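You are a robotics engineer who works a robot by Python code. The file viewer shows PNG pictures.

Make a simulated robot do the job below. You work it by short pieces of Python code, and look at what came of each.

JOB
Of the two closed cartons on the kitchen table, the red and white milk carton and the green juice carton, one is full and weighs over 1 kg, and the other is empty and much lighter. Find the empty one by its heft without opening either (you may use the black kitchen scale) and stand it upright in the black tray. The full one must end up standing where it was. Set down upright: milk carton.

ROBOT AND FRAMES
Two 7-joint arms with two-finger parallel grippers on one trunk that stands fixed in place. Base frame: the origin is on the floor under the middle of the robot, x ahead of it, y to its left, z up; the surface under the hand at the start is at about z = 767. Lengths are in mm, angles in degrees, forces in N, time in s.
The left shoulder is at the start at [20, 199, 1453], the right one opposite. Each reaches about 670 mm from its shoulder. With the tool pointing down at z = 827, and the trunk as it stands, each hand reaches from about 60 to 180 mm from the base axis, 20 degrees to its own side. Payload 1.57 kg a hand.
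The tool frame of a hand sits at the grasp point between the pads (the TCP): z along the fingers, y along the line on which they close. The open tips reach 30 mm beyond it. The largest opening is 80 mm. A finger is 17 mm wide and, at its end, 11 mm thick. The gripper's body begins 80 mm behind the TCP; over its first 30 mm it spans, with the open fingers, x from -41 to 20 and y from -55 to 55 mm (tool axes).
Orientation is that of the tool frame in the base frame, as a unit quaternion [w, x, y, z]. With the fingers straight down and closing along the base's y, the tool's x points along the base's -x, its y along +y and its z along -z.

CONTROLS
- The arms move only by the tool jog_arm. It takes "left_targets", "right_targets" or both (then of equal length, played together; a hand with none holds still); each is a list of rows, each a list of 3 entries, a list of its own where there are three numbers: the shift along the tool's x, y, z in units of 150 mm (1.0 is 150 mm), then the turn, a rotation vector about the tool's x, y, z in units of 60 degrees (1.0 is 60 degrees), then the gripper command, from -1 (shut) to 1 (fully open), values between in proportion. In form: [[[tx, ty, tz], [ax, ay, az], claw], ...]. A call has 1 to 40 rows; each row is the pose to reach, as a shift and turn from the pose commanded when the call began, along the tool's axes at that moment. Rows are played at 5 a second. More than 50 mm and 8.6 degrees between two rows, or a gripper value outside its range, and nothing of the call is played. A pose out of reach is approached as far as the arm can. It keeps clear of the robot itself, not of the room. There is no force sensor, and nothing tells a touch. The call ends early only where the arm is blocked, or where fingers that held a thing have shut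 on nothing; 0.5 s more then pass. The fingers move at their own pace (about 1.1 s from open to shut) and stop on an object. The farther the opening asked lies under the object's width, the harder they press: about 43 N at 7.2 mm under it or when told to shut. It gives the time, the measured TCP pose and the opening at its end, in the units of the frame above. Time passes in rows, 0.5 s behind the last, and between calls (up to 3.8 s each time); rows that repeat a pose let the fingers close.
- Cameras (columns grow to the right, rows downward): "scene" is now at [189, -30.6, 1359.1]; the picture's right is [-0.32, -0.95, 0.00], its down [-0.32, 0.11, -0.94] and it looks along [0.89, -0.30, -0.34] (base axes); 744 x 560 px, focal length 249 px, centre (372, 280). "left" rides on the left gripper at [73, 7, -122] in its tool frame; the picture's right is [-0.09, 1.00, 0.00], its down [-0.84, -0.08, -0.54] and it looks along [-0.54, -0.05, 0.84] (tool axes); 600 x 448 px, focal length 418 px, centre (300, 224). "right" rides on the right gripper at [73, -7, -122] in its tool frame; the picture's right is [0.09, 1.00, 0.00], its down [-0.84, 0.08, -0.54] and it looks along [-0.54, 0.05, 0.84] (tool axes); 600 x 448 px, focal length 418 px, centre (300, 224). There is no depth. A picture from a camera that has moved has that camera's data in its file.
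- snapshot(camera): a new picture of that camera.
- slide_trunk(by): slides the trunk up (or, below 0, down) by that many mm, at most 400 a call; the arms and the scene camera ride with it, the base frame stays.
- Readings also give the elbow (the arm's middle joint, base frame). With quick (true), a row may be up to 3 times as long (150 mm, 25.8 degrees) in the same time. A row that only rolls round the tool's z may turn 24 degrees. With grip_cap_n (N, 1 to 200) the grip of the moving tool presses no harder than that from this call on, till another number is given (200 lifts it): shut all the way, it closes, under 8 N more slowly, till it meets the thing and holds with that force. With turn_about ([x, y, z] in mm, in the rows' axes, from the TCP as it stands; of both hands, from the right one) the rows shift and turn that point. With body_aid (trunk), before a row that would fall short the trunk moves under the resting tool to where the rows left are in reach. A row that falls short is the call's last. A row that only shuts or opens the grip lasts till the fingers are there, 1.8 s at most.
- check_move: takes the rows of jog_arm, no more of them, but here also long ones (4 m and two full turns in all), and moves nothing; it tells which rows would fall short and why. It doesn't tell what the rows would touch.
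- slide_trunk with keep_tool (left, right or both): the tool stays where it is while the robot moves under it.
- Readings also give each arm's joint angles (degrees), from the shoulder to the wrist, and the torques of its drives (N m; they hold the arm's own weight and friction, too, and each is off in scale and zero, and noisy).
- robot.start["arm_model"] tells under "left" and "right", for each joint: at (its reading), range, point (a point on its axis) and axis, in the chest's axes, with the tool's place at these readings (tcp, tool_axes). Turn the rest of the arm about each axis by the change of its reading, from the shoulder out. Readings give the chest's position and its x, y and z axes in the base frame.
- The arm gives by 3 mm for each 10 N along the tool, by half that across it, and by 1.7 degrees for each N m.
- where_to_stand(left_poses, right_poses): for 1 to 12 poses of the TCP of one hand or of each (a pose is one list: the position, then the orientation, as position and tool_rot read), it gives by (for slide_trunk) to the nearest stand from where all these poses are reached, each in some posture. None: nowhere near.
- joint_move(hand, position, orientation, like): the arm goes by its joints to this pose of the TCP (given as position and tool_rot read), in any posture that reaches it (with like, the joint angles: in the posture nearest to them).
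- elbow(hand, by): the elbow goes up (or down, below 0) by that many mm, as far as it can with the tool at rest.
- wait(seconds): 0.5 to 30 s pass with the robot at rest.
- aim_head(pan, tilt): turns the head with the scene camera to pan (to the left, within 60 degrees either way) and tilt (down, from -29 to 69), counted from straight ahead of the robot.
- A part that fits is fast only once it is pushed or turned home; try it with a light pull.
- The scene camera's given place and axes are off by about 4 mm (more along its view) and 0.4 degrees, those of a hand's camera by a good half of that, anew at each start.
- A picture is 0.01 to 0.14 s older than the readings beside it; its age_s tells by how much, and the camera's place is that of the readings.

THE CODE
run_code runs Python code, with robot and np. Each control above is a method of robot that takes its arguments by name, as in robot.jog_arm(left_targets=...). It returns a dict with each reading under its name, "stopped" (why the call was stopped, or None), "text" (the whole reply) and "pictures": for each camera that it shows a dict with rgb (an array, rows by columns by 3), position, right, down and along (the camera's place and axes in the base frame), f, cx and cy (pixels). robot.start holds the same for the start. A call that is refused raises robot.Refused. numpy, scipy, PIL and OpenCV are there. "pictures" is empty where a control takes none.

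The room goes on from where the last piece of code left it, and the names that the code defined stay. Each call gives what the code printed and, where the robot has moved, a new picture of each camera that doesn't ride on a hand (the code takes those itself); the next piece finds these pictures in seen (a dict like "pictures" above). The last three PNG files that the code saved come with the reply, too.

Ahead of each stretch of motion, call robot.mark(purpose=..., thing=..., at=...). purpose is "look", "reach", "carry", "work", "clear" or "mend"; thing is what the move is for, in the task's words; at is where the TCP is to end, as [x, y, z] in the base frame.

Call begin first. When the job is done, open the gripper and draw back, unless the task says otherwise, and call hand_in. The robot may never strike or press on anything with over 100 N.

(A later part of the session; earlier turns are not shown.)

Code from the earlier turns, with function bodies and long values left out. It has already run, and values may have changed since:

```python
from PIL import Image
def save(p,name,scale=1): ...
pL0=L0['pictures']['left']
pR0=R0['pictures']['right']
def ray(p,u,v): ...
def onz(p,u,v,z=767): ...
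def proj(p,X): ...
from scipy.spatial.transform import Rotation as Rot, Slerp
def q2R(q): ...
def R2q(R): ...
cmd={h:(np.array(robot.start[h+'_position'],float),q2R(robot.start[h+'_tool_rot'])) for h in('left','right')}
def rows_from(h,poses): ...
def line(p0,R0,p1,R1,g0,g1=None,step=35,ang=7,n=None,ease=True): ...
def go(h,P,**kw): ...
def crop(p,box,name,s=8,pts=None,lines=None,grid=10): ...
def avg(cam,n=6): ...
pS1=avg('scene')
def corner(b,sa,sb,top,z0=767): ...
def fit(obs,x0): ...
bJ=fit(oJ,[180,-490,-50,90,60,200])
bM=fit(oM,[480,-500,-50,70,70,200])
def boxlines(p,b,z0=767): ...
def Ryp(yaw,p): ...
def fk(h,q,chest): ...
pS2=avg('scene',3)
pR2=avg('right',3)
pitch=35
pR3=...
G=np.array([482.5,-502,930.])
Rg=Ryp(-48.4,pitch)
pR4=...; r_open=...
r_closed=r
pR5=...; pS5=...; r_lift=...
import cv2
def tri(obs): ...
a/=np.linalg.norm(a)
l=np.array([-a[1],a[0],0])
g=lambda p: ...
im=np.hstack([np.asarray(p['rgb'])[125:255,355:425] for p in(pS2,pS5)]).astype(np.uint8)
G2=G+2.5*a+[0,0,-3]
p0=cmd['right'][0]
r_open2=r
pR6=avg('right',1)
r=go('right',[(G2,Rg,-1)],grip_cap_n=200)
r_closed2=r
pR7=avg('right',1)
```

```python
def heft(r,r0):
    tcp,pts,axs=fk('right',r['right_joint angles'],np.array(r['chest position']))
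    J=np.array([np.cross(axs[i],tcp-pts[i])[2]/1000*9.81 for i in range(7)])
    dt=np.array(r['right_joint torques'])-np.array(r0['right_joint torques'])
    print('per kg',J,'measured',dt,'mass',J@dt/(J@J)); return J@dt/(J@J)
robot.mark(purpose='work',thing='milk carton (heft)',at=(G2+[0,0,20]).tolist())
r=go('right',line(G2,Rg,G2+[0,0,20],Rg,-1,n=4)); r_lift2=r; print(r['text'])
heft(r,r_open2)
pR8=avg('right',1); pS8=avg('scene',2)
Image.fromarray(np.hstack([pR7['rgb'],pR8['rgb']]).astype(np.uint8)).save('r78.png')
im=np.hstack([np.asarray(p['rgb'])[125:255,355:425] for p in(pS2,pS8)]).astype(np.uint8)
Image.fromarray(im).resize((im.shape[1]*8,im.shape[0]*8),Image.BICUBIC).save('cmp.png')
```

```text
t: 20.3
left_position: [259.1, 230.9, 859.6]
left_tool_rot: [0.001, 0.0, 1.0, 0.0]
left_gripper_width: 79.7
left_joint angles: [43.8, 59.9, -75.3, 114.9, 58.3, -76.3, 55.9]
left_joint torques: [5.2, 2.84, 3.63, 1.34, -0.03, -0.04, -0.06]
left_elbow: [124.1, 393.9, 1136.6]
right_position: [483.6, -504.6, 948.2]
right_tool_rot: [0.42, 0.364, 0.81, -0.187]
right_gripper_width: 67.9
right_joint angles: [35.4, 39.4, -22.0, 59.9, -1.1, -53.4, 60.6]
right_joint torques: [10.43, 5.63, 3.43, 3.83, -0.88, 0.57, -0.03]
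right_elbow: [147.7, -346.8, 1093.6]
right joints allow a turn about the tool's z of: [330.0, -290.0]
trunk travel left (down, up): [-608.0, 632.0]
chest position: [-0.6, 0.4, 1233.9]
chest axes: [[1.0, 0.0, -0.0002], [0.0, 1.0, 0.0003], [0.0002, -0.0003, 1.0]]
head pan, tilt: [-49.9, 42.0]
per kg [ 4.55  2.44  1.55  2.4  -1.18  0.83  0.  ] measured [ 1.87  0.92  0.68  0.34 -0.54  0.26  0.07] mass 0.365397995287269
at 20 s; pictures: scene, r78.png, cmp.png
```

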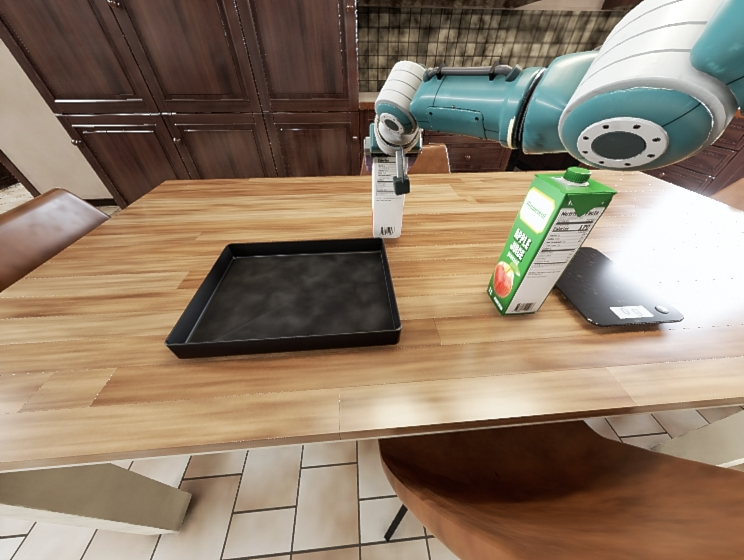

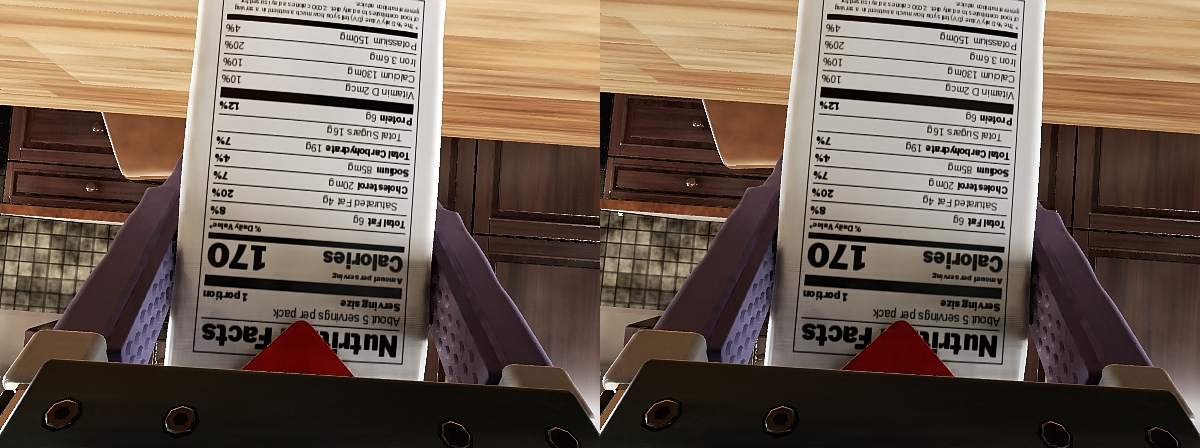

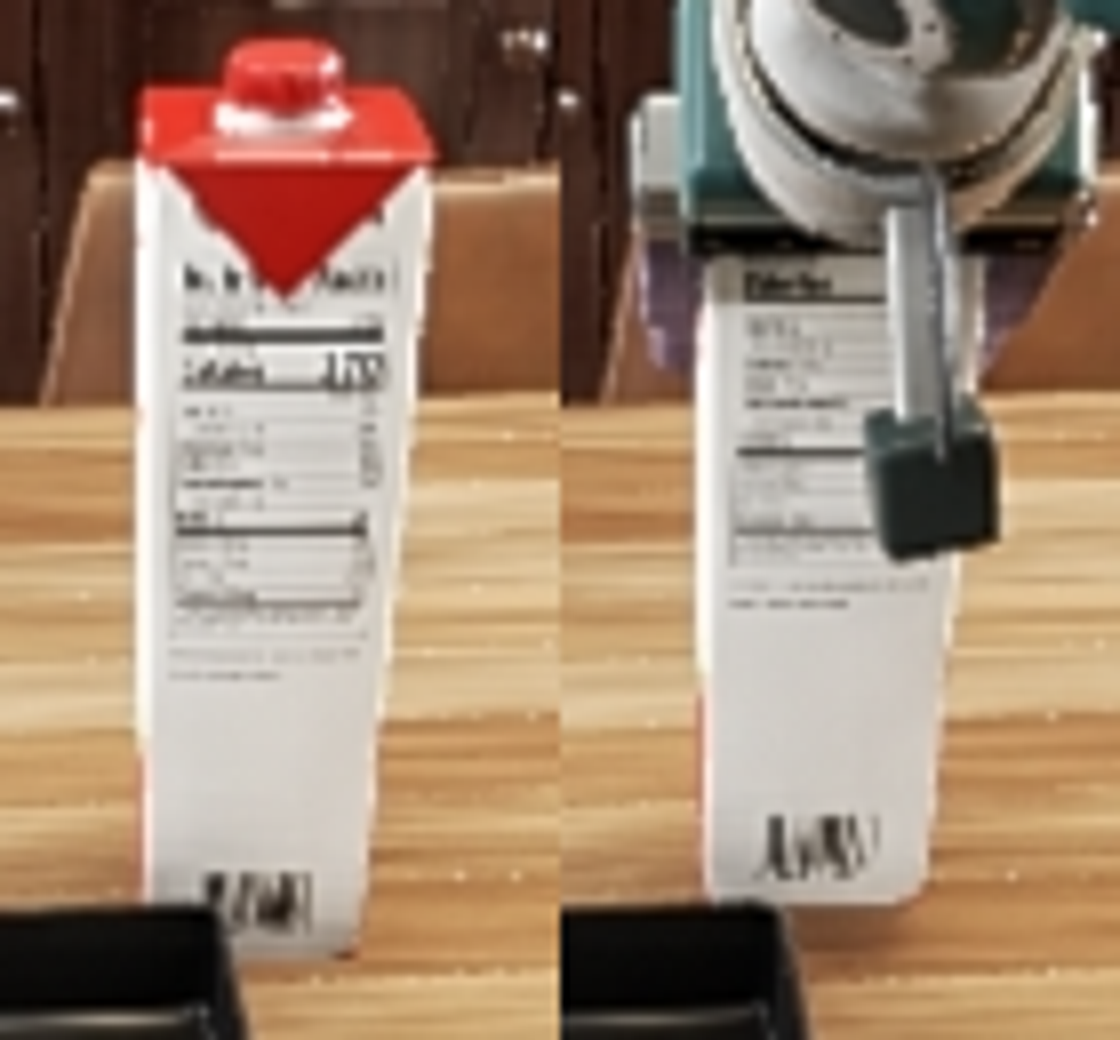

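```python
s=robot.snapshot(camera='right'); print([k for k in s.keys()])
T=[]
for i in range(3):
    r=robot.wait(seconds=0.5); T.append(r['right_joint torques']); print(r['t'],r['right_position'],r['right_gripper_width'],r['right_joint torques']); heft(r,r_open2)
pR9=avg('right',1)
Image.fromarray(np.hstack([pR8['rgb'],pR9['rgb']]).astype(np.uint8)).save('r89.png')
```

```text
['stopped', 'text', 'taken', 'pictures']
20.8 [483.6, -504.7, 948.1] 67.9 [9.99, 5.17, 3.37, 3.89, -0.8, 0.59, -0.06]
per kg [ 4.54  2.45  1.54  2.4  -1.18  0.83  0.  ] measured [ 1.43  0.46  0.62  0.4  -0.46  0.28  0.04] mass 0.2800297816983252
21.3 [483.6, -504.5, 948.0] 67.9 [10.06, 5.57, 3.38, 3.89, -0.79, 0.6, -0.07]
per kg [ 4.54  2.45  1.54  2.4  -1.18  0.83  0.  ] measured [ 1.5   0.86  0.63  0.4  -0.45  0.29  0.03] mass 0.31556444979934745
21.8 [484.0, -505.1, 948.2] 67.9 [10.06, 5.24, 3.41, 4.03, -0.81, 0.58, -0.06]
per kg [ 4.55  2.44  1.53  2.4  -1.17  0.83  0.  ] measured [ 1.5   0.53  0.66  0.54 -0.47  0.27  0.04] mass 0.30412499306224927
at 22 s; pictures: scene, r89.png
```

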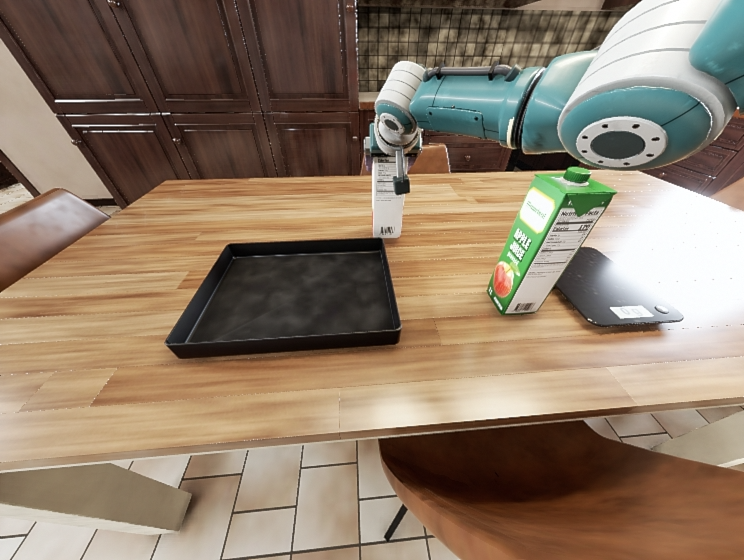

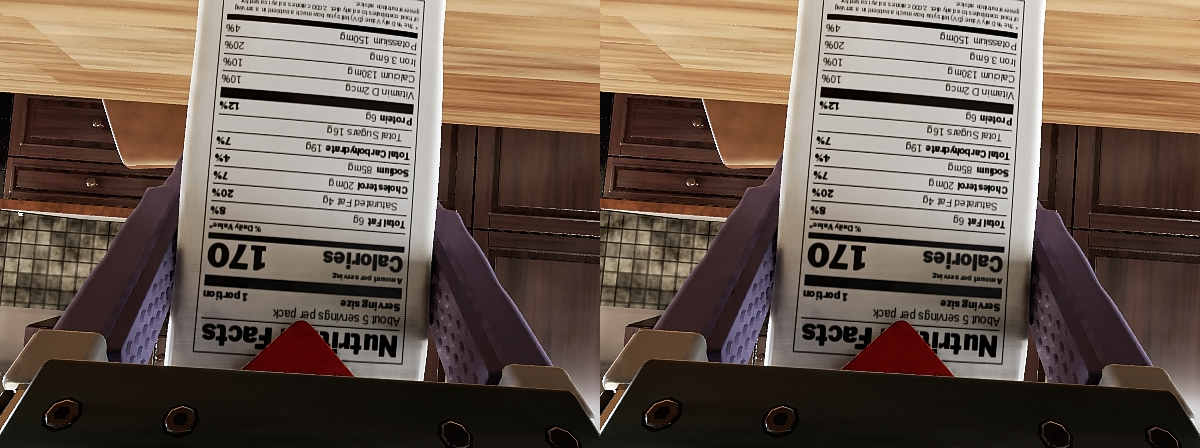

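```python
for n,rr in(('open',r_open),('closed',r_closed),('lift',r_lift),('open2',r_open2),('closed2',r_closed2),('lift2',r_lift2),('now',r)):
    t=fk('right',rr['right_joint angles'],np.array(rr['chest position']))[0]
    print(n,t,np.array(rr['right_position'])-t,rr['chest axes'][2])
# true rise of the carton in the scene camera: rectify its front face
from scipy.ndimage import map_coordinates
def face(p,dz,b=bM,zs=np.arange(775,900,0.5),ls=np.arange(-24,8,1.)):
    c=(corner(b,-1,1,0)+corner(b,-1,-1,0))/2
    X=c[None,None,:]+ls[None,:,None]*l+ (zs[:,None,None]+dz-767)*np.array([0,0,1.])
    d=X-pS2['position']; aa=d@pS2['along']
    u=pS2['cx']+pS2['f']*(d@pS2['right'])/aa; v=pS2['cy']+pS2['f']*(d@pS2['down'])/aa
    return map_coordinates(g(p),[v-.5,u-.5],order=3)
zs=np.arange(850,925,0.5)
A=face(pS2,0,zs=zs); best=[]
for dz in np.arange(12,28,0.1):
    B=face(pS8,dz,zs=zs); best.append((np.corrcoef(A.ravel(),B.ravel())[0,1],dz))
print('rise',max(best))
# tray rim and floor
for n,obs in [('rim near corner',[(pR0,(299,86)),(pR2,(298.5,162))]),('floor near corner',[(pR0,(299,95.5)),(pR2,(298,186))])]:
    print(n,tri(obs))
crop(pS2,(155,225,415,370),'t.png',5)
```

```text
open [ 481.68 -501.27  932.21] [ 1.12 -0.33 -0.71] [0.0, 0.0, 1.0]
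closed [ 481.55 -500.86  931.81] [ 0.95 -1.14 -0.21] [0.0, 0.0001, 1.0]
lift [ 481.18 -501.52  980.09] [-0.48 -0.28 -0.79] [0.0001, 0.0, 1.0]
open2 [ 482.58 -504.99  927.11] [-0.88 -1.61 -0.61] [0.0, 0.0, 1.0]
closed2 [ 482.98 -504.79  927.73] [-0.88 -1.41 -1.03] [0.0, 0.0, 1.0]
lift2 [ 483.05 -503.78  948.25] [ 0.55 -0.82 -0.05] [0.0002, -0.0003, 1.0]
now [ 483.48 -504.14  947.96] [ 0.52 -0.96  0.24] [0.0003, -0.0003, 1.0]
rise (np.float64(0.4194854560399441), np.float64(19.799999999999972))
rim near corner (array([ 282.85, -267.23,  755.65]), [array([-0.03, -0.01]), array([ 0.  , -0.03])])
floor near corner (array([ 283.23, -267.25,  795.32]), [array([-0.16, -0.01]), array([ 0.22, -0.02])])
at 22 s; pictures: t.png
```

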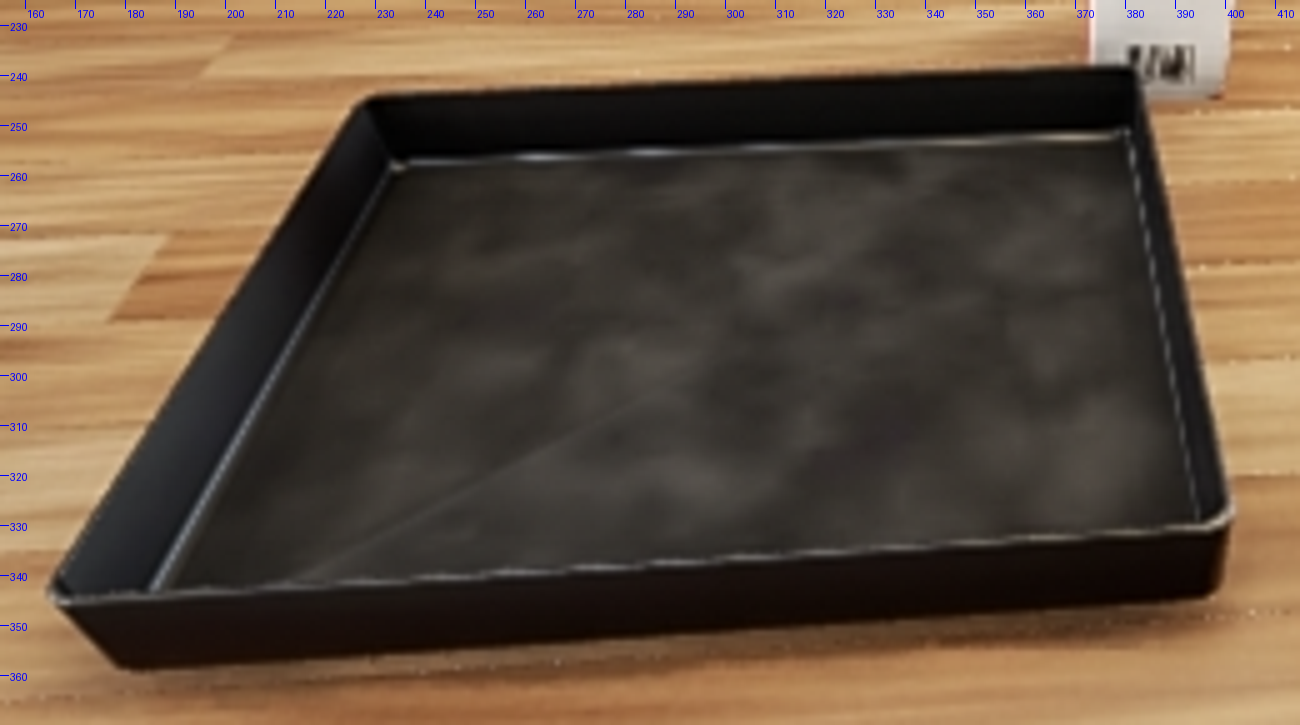

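```python
ls=np.arange(2,26,1.)
A=face(pS2,0,zs=zs,ls=ls); print('rise',max((np.corrcoef(A.ravel(),face(pS8,dz,zs=zs,ls=ls).ravel())[0,1],dz) for dz in np.arange(12,28,0.1)))
A=face(pS2,0,zs=zs,ls=ls); print('control (not lifted)',max((np.corrcoef(A.ravel(),face(pS5,dz,zs=zs,ls=ls).ravel())[0,1],dz) for dz in np.arange(-5,5,0.1)))
for box in((325,360,60,130),(360,385,480,560)):
    print('finger shift',cv2.phaseCorrelate(g(pR5)[box[0]:box[1],box[2]:box[3]].copy(),g(pR7)[box[0]:box[1],box[2]:box[3]].copy()))
print('floor far-left',tri([(pS1,(262.5,321.3)),(pS2,(234,258))]))
print('floor far-right',tri([(pS1,(378,314.2)),(pS2,(380.3,251.3))]))
print('rim far-left',tri([(pS1,(258,312)),(pS2,(227,244.7))]))
print('rim near-right',tri([(pS1,(391.5,395.5)),(pS2,(400.3,329))]))
print('foot near-left',tri([(pS1,(234,416)),(pS2,(179,359))]))
print('foot near-right',tri([(pS1,(391,403)),(pS2,(398.5,344))]))
print('milk foot',tri([(pS1,(394.5,305.7)),(pS2,(399.7,244.4))]))
print('floor far corner hand cams',tri([(pR0,(312,331.5)),(pL0,(209.5,322.5))]),'rim',tri([(pR0,(312,349.5)),(pL0,(207.5,337.5))]))
```

```text
rise (np.float64(0.8545919501131246), np.float64(19.99999999999997))
control (not lifted) (np.float64(0.9426117819756454), np.float64(-0.20000000000001705))
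finger shift ((-0.47128784288574366, -0.01902079062596229), 0.9458438128600886)
finger shift ((1.1131606956025593, 0.3867352127785608), 0.8495897555351257)
floor far-left (array([ 672.18, -205.47,  771.94]), [array([ 0.31, -0.13]), array([-0.4 ,  0.14])])
floor far-right (array([ 440.24, -432.38,  773.14]), [array([0.31, 0.02]), array([-0.38, -0.01])])
rim far-left (array([ 682.56, -207.3 ,  801.77]), [array([ 0.11, -0.04]), array([-0.14,  0.05])])
rim near-right (array([ 264.13, -257.14,  813.95]), [array([0.27, 0.07]), array([-0.38, -0.07])])
foot near-left (array([496.6 , -30.49, 772.85]), [array([ 0.15, -0.15]), array([-0.24,  0.18])])
foot near-right (array([ 264.33, -258.44,  774.63]), [array([0.08, 0.03]), array([-0.11, -0.03])])
milk foot (array([ 428.54, -495.08,  764.66]), [array([-0.1,  0. ]), array([0.14, 0.01])])
floor far corner hand cams (array([ 682.44, -208.06,  778.69]), [array([ 0.11, -0.78]), array([-0.05,  0.82])]) rim (array([ 689.49, -207.67,  808.55]), [array([ 0.31, -2.12]), array([-0.2 ,  2.16])])
at 22 s; pictures: none, as the robot has not moved
```

```python
def bez(p0,c0,c1,p1,R0,R1,gv,n):
    t=np.linspace(0,1,400)[:,None]; B=(1-t)**3*p0+3*(1-t)**2*t*c0+3*(1-t)*t**2*c1+t**3*p1
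    s=np.r_[0,np.cumsum(np.linalg.norm(np.diff(B,axis=0),axis=1))]; s/=s[-1]; rv=(R0.inv()*R1).as_rotvec(); out=[]
    for i in range(1,n+1):
        u=i/n; u=u*u*(3-2*u); p=np.array([np.interp(u,s,B[:,k]) for k in range(3)])
        tt=np.interp(u,s,t[:,0]); w=tt*tt*(3-2*tt)
        out.append((p,R0*Rot.from_rotvec(rv*w),gv))
    return out
D=np.array([478,-250,930.]); Rd=Ryp(-35,pitch); p0=cmd['right'][0]
Pc=bez(p0,p0+[0,0,85],D+[0,0,110],D,Rg,Rd,-1,16)
nrm=np.array([0.697,-0.717])
for p,R,_ in Pc: print(p,'to rim',round((p[:2]-[443,-443])@nrm),'bottom over table',round(p[2]-927))
ad=np.array([np.cos(np.radians(-35)),np.sin(np.radians(-35)),0])
E=D-75*ad+[0,0,140]
print(robot.check_move(right_targets=rows_from('right',Pc+line(D,Rd,E,Rd,1,n=7)))['text'])
```

```text
[ 484.16 -503.71  950.62] to rim 72 bottom over table 24
[ 484.1  -501.54  960.62] to rim 71 bottom over table 34
[ 483.91 -493.65  974.36] to rim 65 bottom over table 47
[ 483.54 -478.19  987.96] to rim 53 bottom over table 61
[ 483.01 -456.41  998.96] to rim 38 bottom over table 72
[ 482.37 -430.26 1006.65] to rim 18 bottom over table 80
[ 481.67 -401.41 1010.85] to rim -3 bottom over table 84
[ 480.94 -371.31 1011.46] to rim -25 bottom over table 84
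[ 480.22 -341.38 1008.34] to rim -47 bottom over table 81
[ 479.53 -313.09 1001.29] to rim -68 bottom over table 74
[ 478.93 -288.22  990.19] to rim -86 bottom over table 63
[ 478.46 -268.84  975.4 ] to rim -100 bottom over table 48
[ 478.16 -256.73  958.76] to rim -109 bottom over table 32
[ 478.03 -251.42  943.78] to rim -113 bottom over table 17
[ 478.   -250.09  933.63] to rim -114 bottom over table 7
[ 478. -250.  930.] to rim -114 bottom over table 3
every row is in reach
at 22 s; pictures: scene
```

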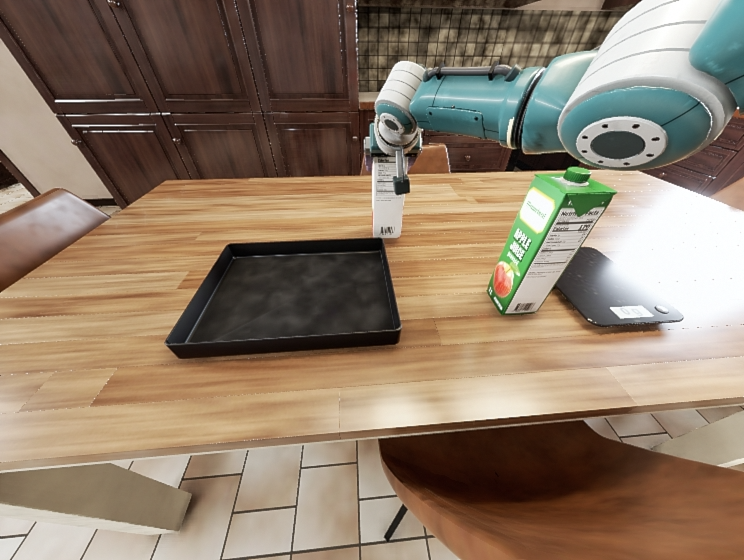

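```python
robot.mark(purpose='carry',thing='empty milk carton into the black tray',at=D.tolist())
r=go('right',Pc); r_down=r; print(r['text'])
def weq(rr):
    tcp,pts,axs=fk('right',rr['right_joint angles'],np.array(rr['chest position']))
    J=np.array([np.cross(axs[i],tcp-pts[i])[2]/1000*9.81 for i in range(7)]); t=np.array(rr['right_joint torques'])
    return round(float(J[4:6]@t[4:6]/(J[4:6]@J[4:6])),2)
print('wrist load, kg at the TCP: empty hand',[weq(x) for x in(r_open,r_open2,r_closed2)],'hanging',weq(r_lift2),'now',weq(r))
pS10=avg('scene',3); pR10=avg('right',1)
crop(pS10,(155,120,415,370),'s10.png',4)
Image.fromarray(np.hstack([pR9['rgb'],pR10['rgb']]).astype(np.uint8)).save('r10.png')
```

```text
t: 25.4
left_position: [259.5, 230.4, 859.6]
left_tool_rot: [0.001, 0.0, 1.0, 0.0]
left_gripper_width: 79.7
left_joint angles: [43.7, 59.8, -75.4, 114.8, 58.2, -76.2, 55.9]
left_joint torques: [4.86, 2.87, 3.57, 1.13, -0.05, 0.01, -0.08]
left_elbow: [122.5, 393.2, 1135.5]
right_position: [477.6, -249.7, 931.1]
right_tool_rot: [0.44, 0.268, 0.846, -0.139]
right_gripper_width: 67.9
right_joint angles: [29.3, 21.1, -40.3, 87.4, -18.0, -79.6, 72.9]
right_joint torques: [7.93, 0.15, 2.5, 3.02, -0.42, 0.26, -0.07]
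right_elbow: [150.8, -271.3, 1044.8]
right joints allow a turn about the tool's z of: [130.0, -310.0]
trunk travel left (down, up): [-608.0, 632.0]
chest position: [-0.2, -0.6, 1233.2]
chest axes: [[1.0, 0.0, 0.0001], [0.0, 1.0, -0.0002], [-0.0001, 0.0002, 1.0]]
head pan, tilt: [-49.9, 42.0]
wrist load, kg at the TCP: empty hand [0.36, 0.33, 0.38] hanging 0.73 now 0.29
at 25 s; pictures: scene, s10.png, r10.png
```

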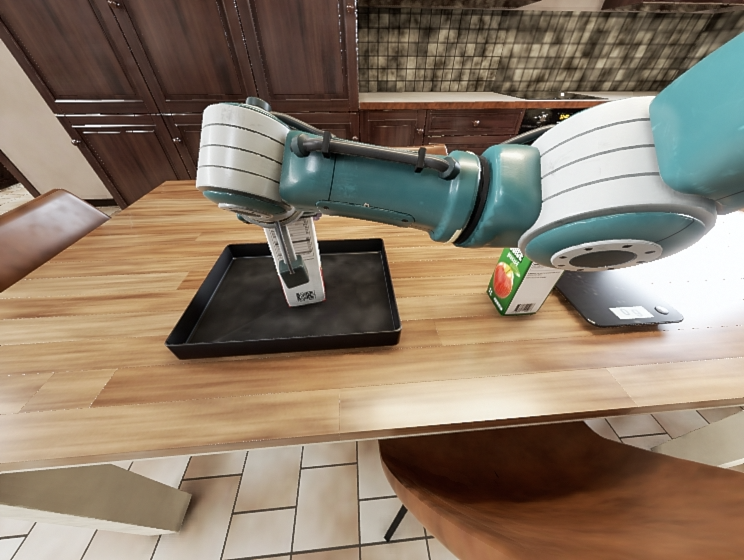

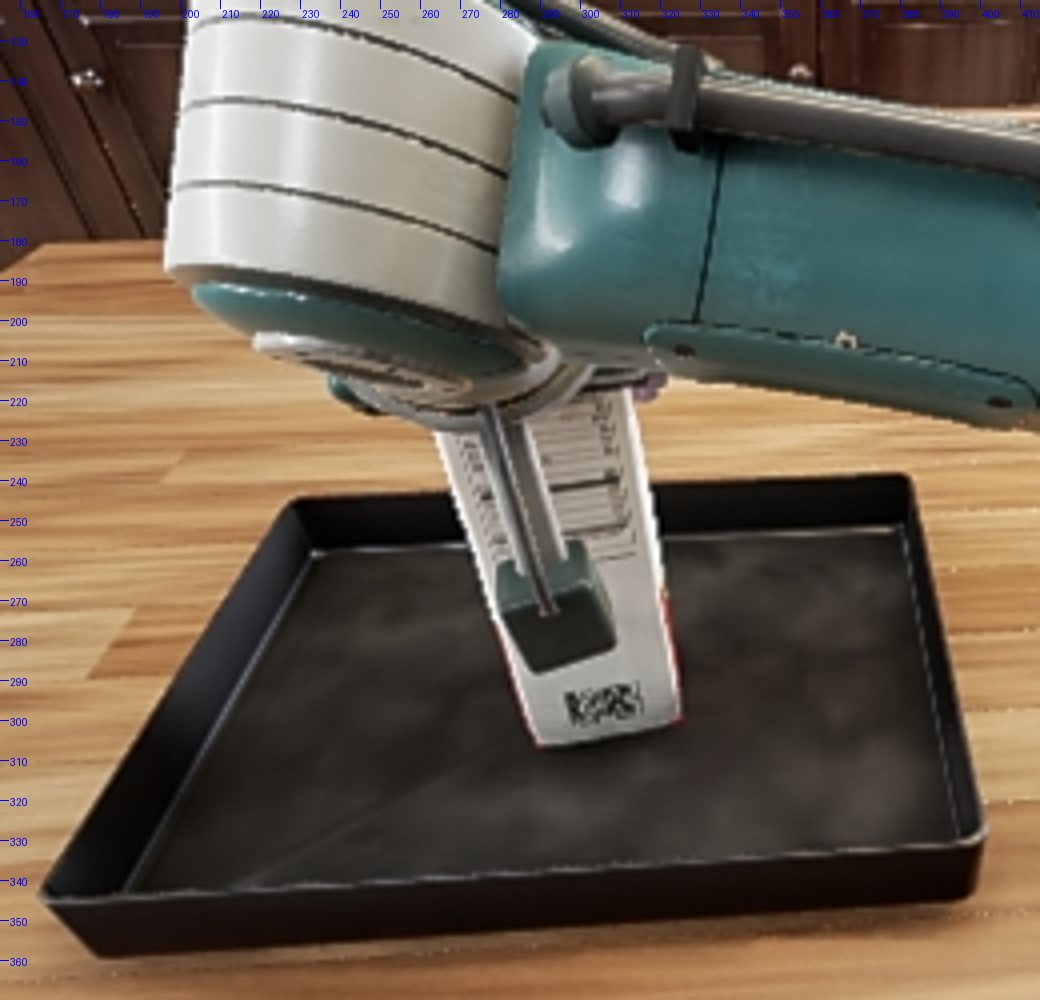

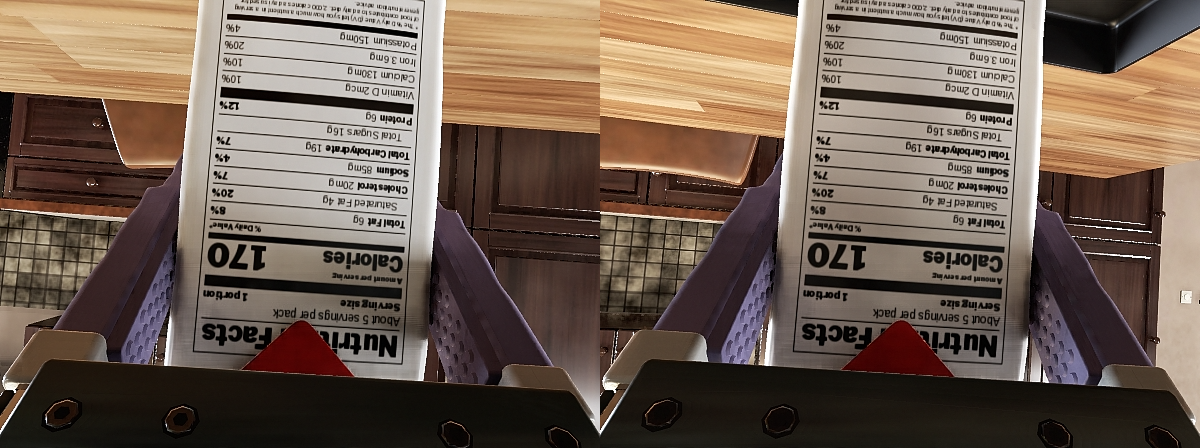

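```python
P=[(D,Rd,1)]+line(D,Rd,E,Rd,1,n=8)
c=robot.check_move(right_targets=rows_from('right',P)); print(c['text'])
if 'every row' in c['text']:
    robot.mark(purpose='clear',thing='milk carton',at=E.tolist())
    r=go('right',P[:1]); print(r['right_gripper_width'],r['right_joint torques'],weq(r))
    if r['right_gripper_width']>78:
        r=go('right',P[1:]); print(r['text'])
    pS11=avg('scene',2); pR11=avg('right',1); pL11=avg('left',1)
    crop(pS11,(0,0,744,560),'s11.png',2,lines=boxlines(pS11,bJ),grid=50); save(pR11,'r11.png',1.5); save(pL11,'l11.png',1.5)
```

```text
every row is in reach
79.9 [7.59, 0.81, 2.66, 3.67, -0.68, 0.25, -0.02] 0.44
t: 28.2
left_position: [259.4, 230.4, 859.6]
left_tool_rot: [0.001, 0.0, 1.0, 0.0]
left_gripper_width: 79.7
left_joint angles: [43.8, 59.8, -75.4, 114.9, 58.3, -76.3, 55.9]
left_joint torques: [4.97, 3.09, 3.62, 1.17, -0.06, 0.05, -0.08]
left_elbow: [125.4, 394.1, 1133.3]
right_position: [414.0, -208.6, 1071.6]
right_tool_rot: [0.44, 0.267, 0.846, -0.137]
right_gripper_width: 79.9
right_joint angles: [32.8, 13.0, -33.3, 121.0, -23.5, -115.0, 50.1]
right_joint torques: [6.98, 0.01, 1.73, 2.66, -0.52, 0.55, -0.04]
right_elbow: [164.8, -240.0, 1047.8]
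right joints allow a turn about the tool's z of: [110.0, -220.0]
trunk travel left (down, up): [-608.0, 632.0]
chest position: [-0.3, -0.5, 1232.7]
chest axes: [[1.0, 0.0, 0.0], [0.0, 1.0, -0.0001], [0.0, 0.0001, 1.0]]
head pan, tilt: [-49.9, 42.0]
at 28 s; pictures: scene, s11.png, r11.png, l11.png
```

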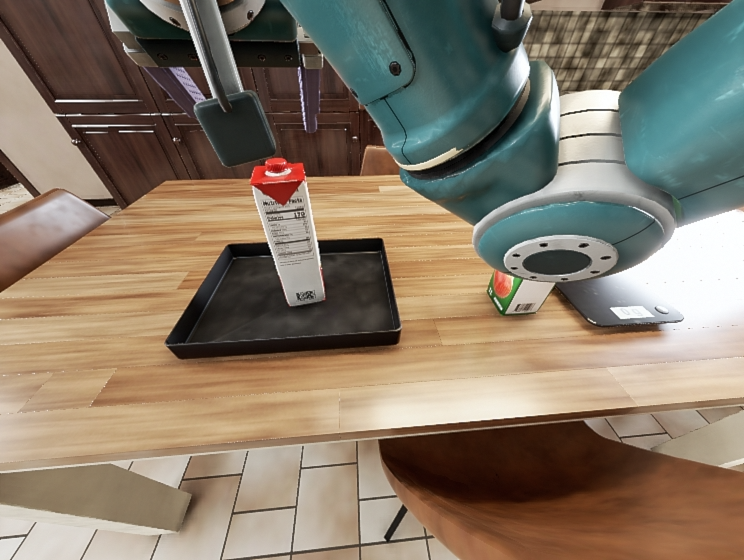

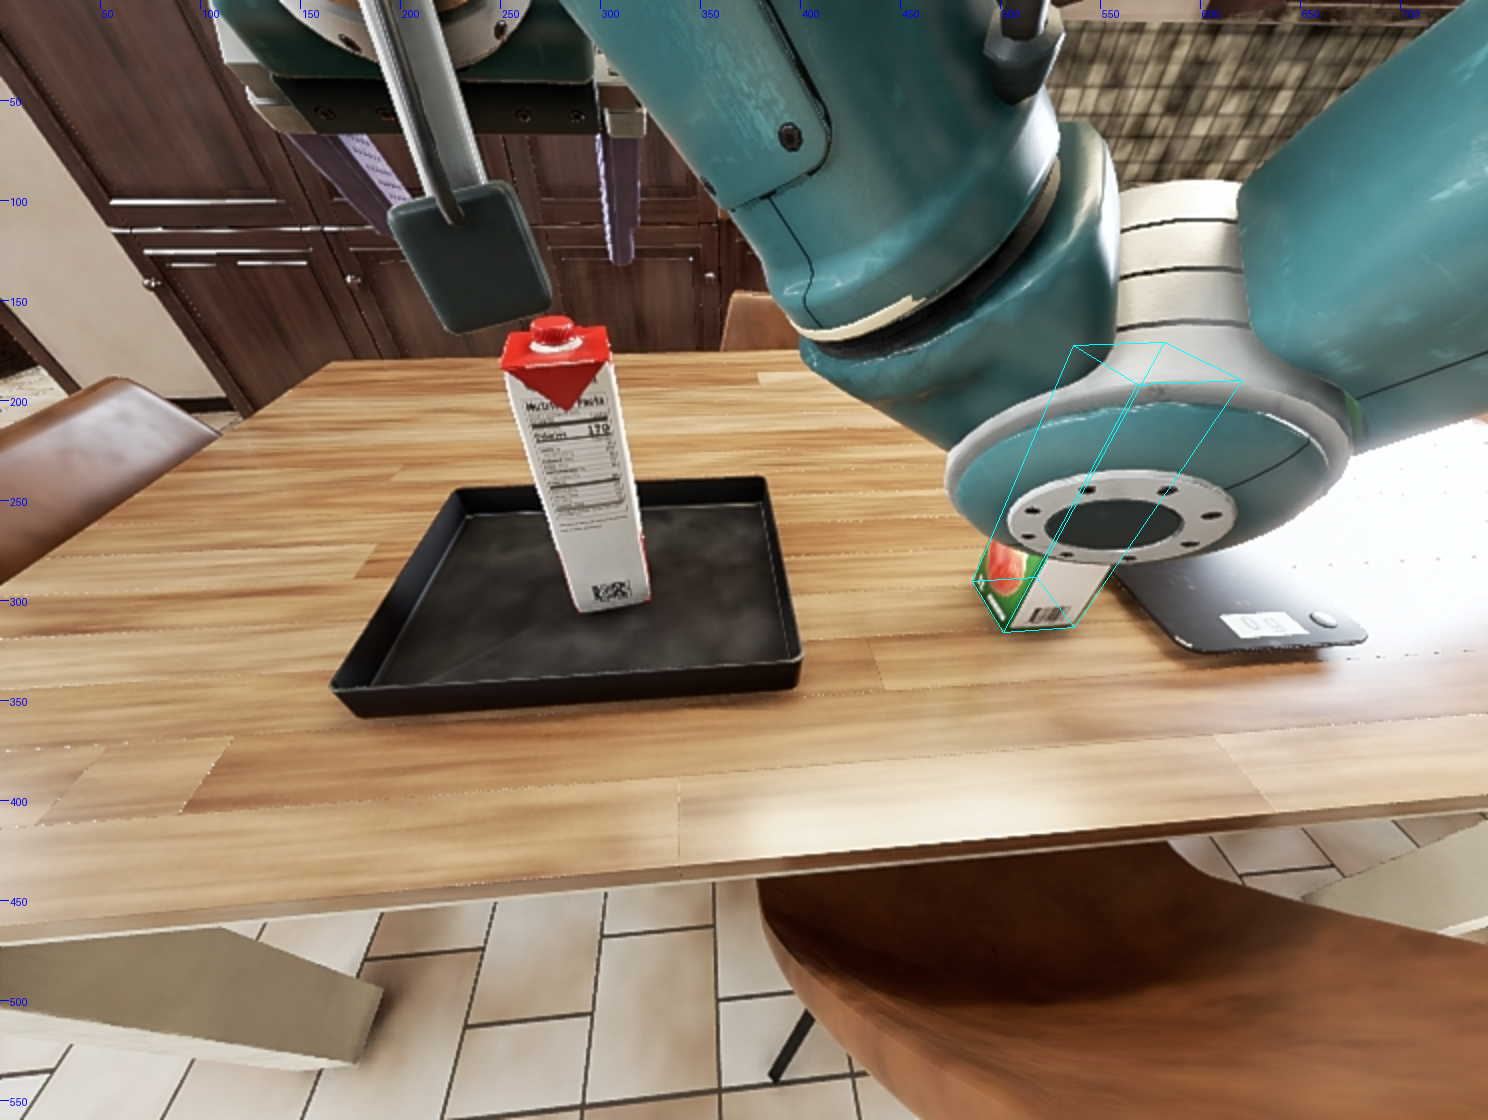

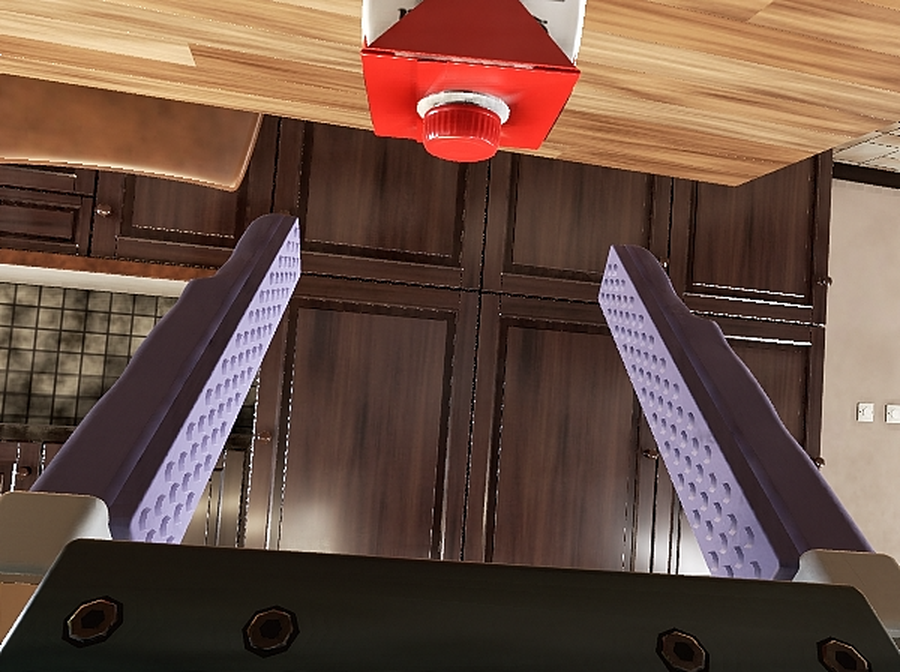

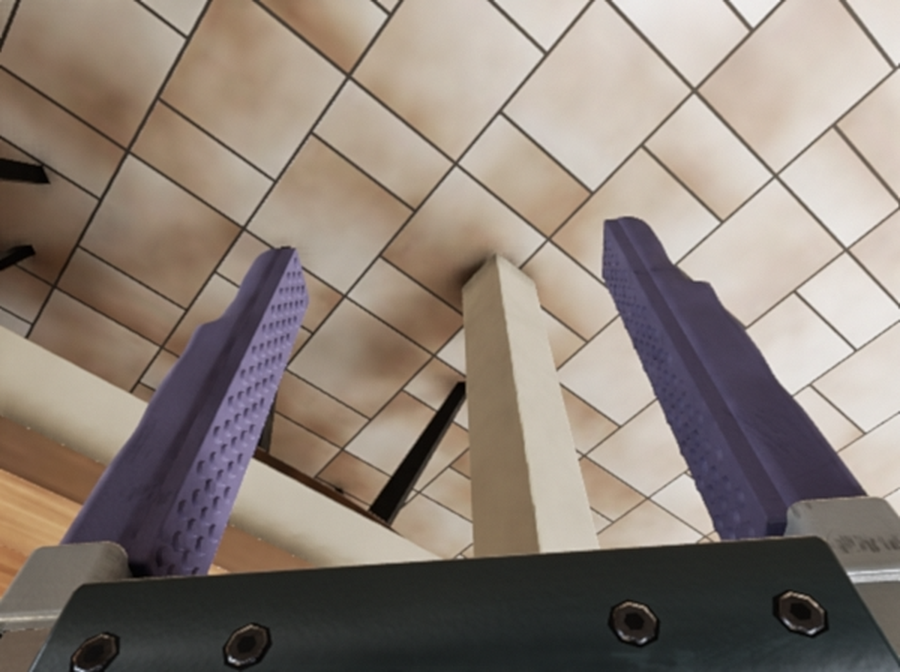

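Request:
hand_in()

```text
Handed in.
```

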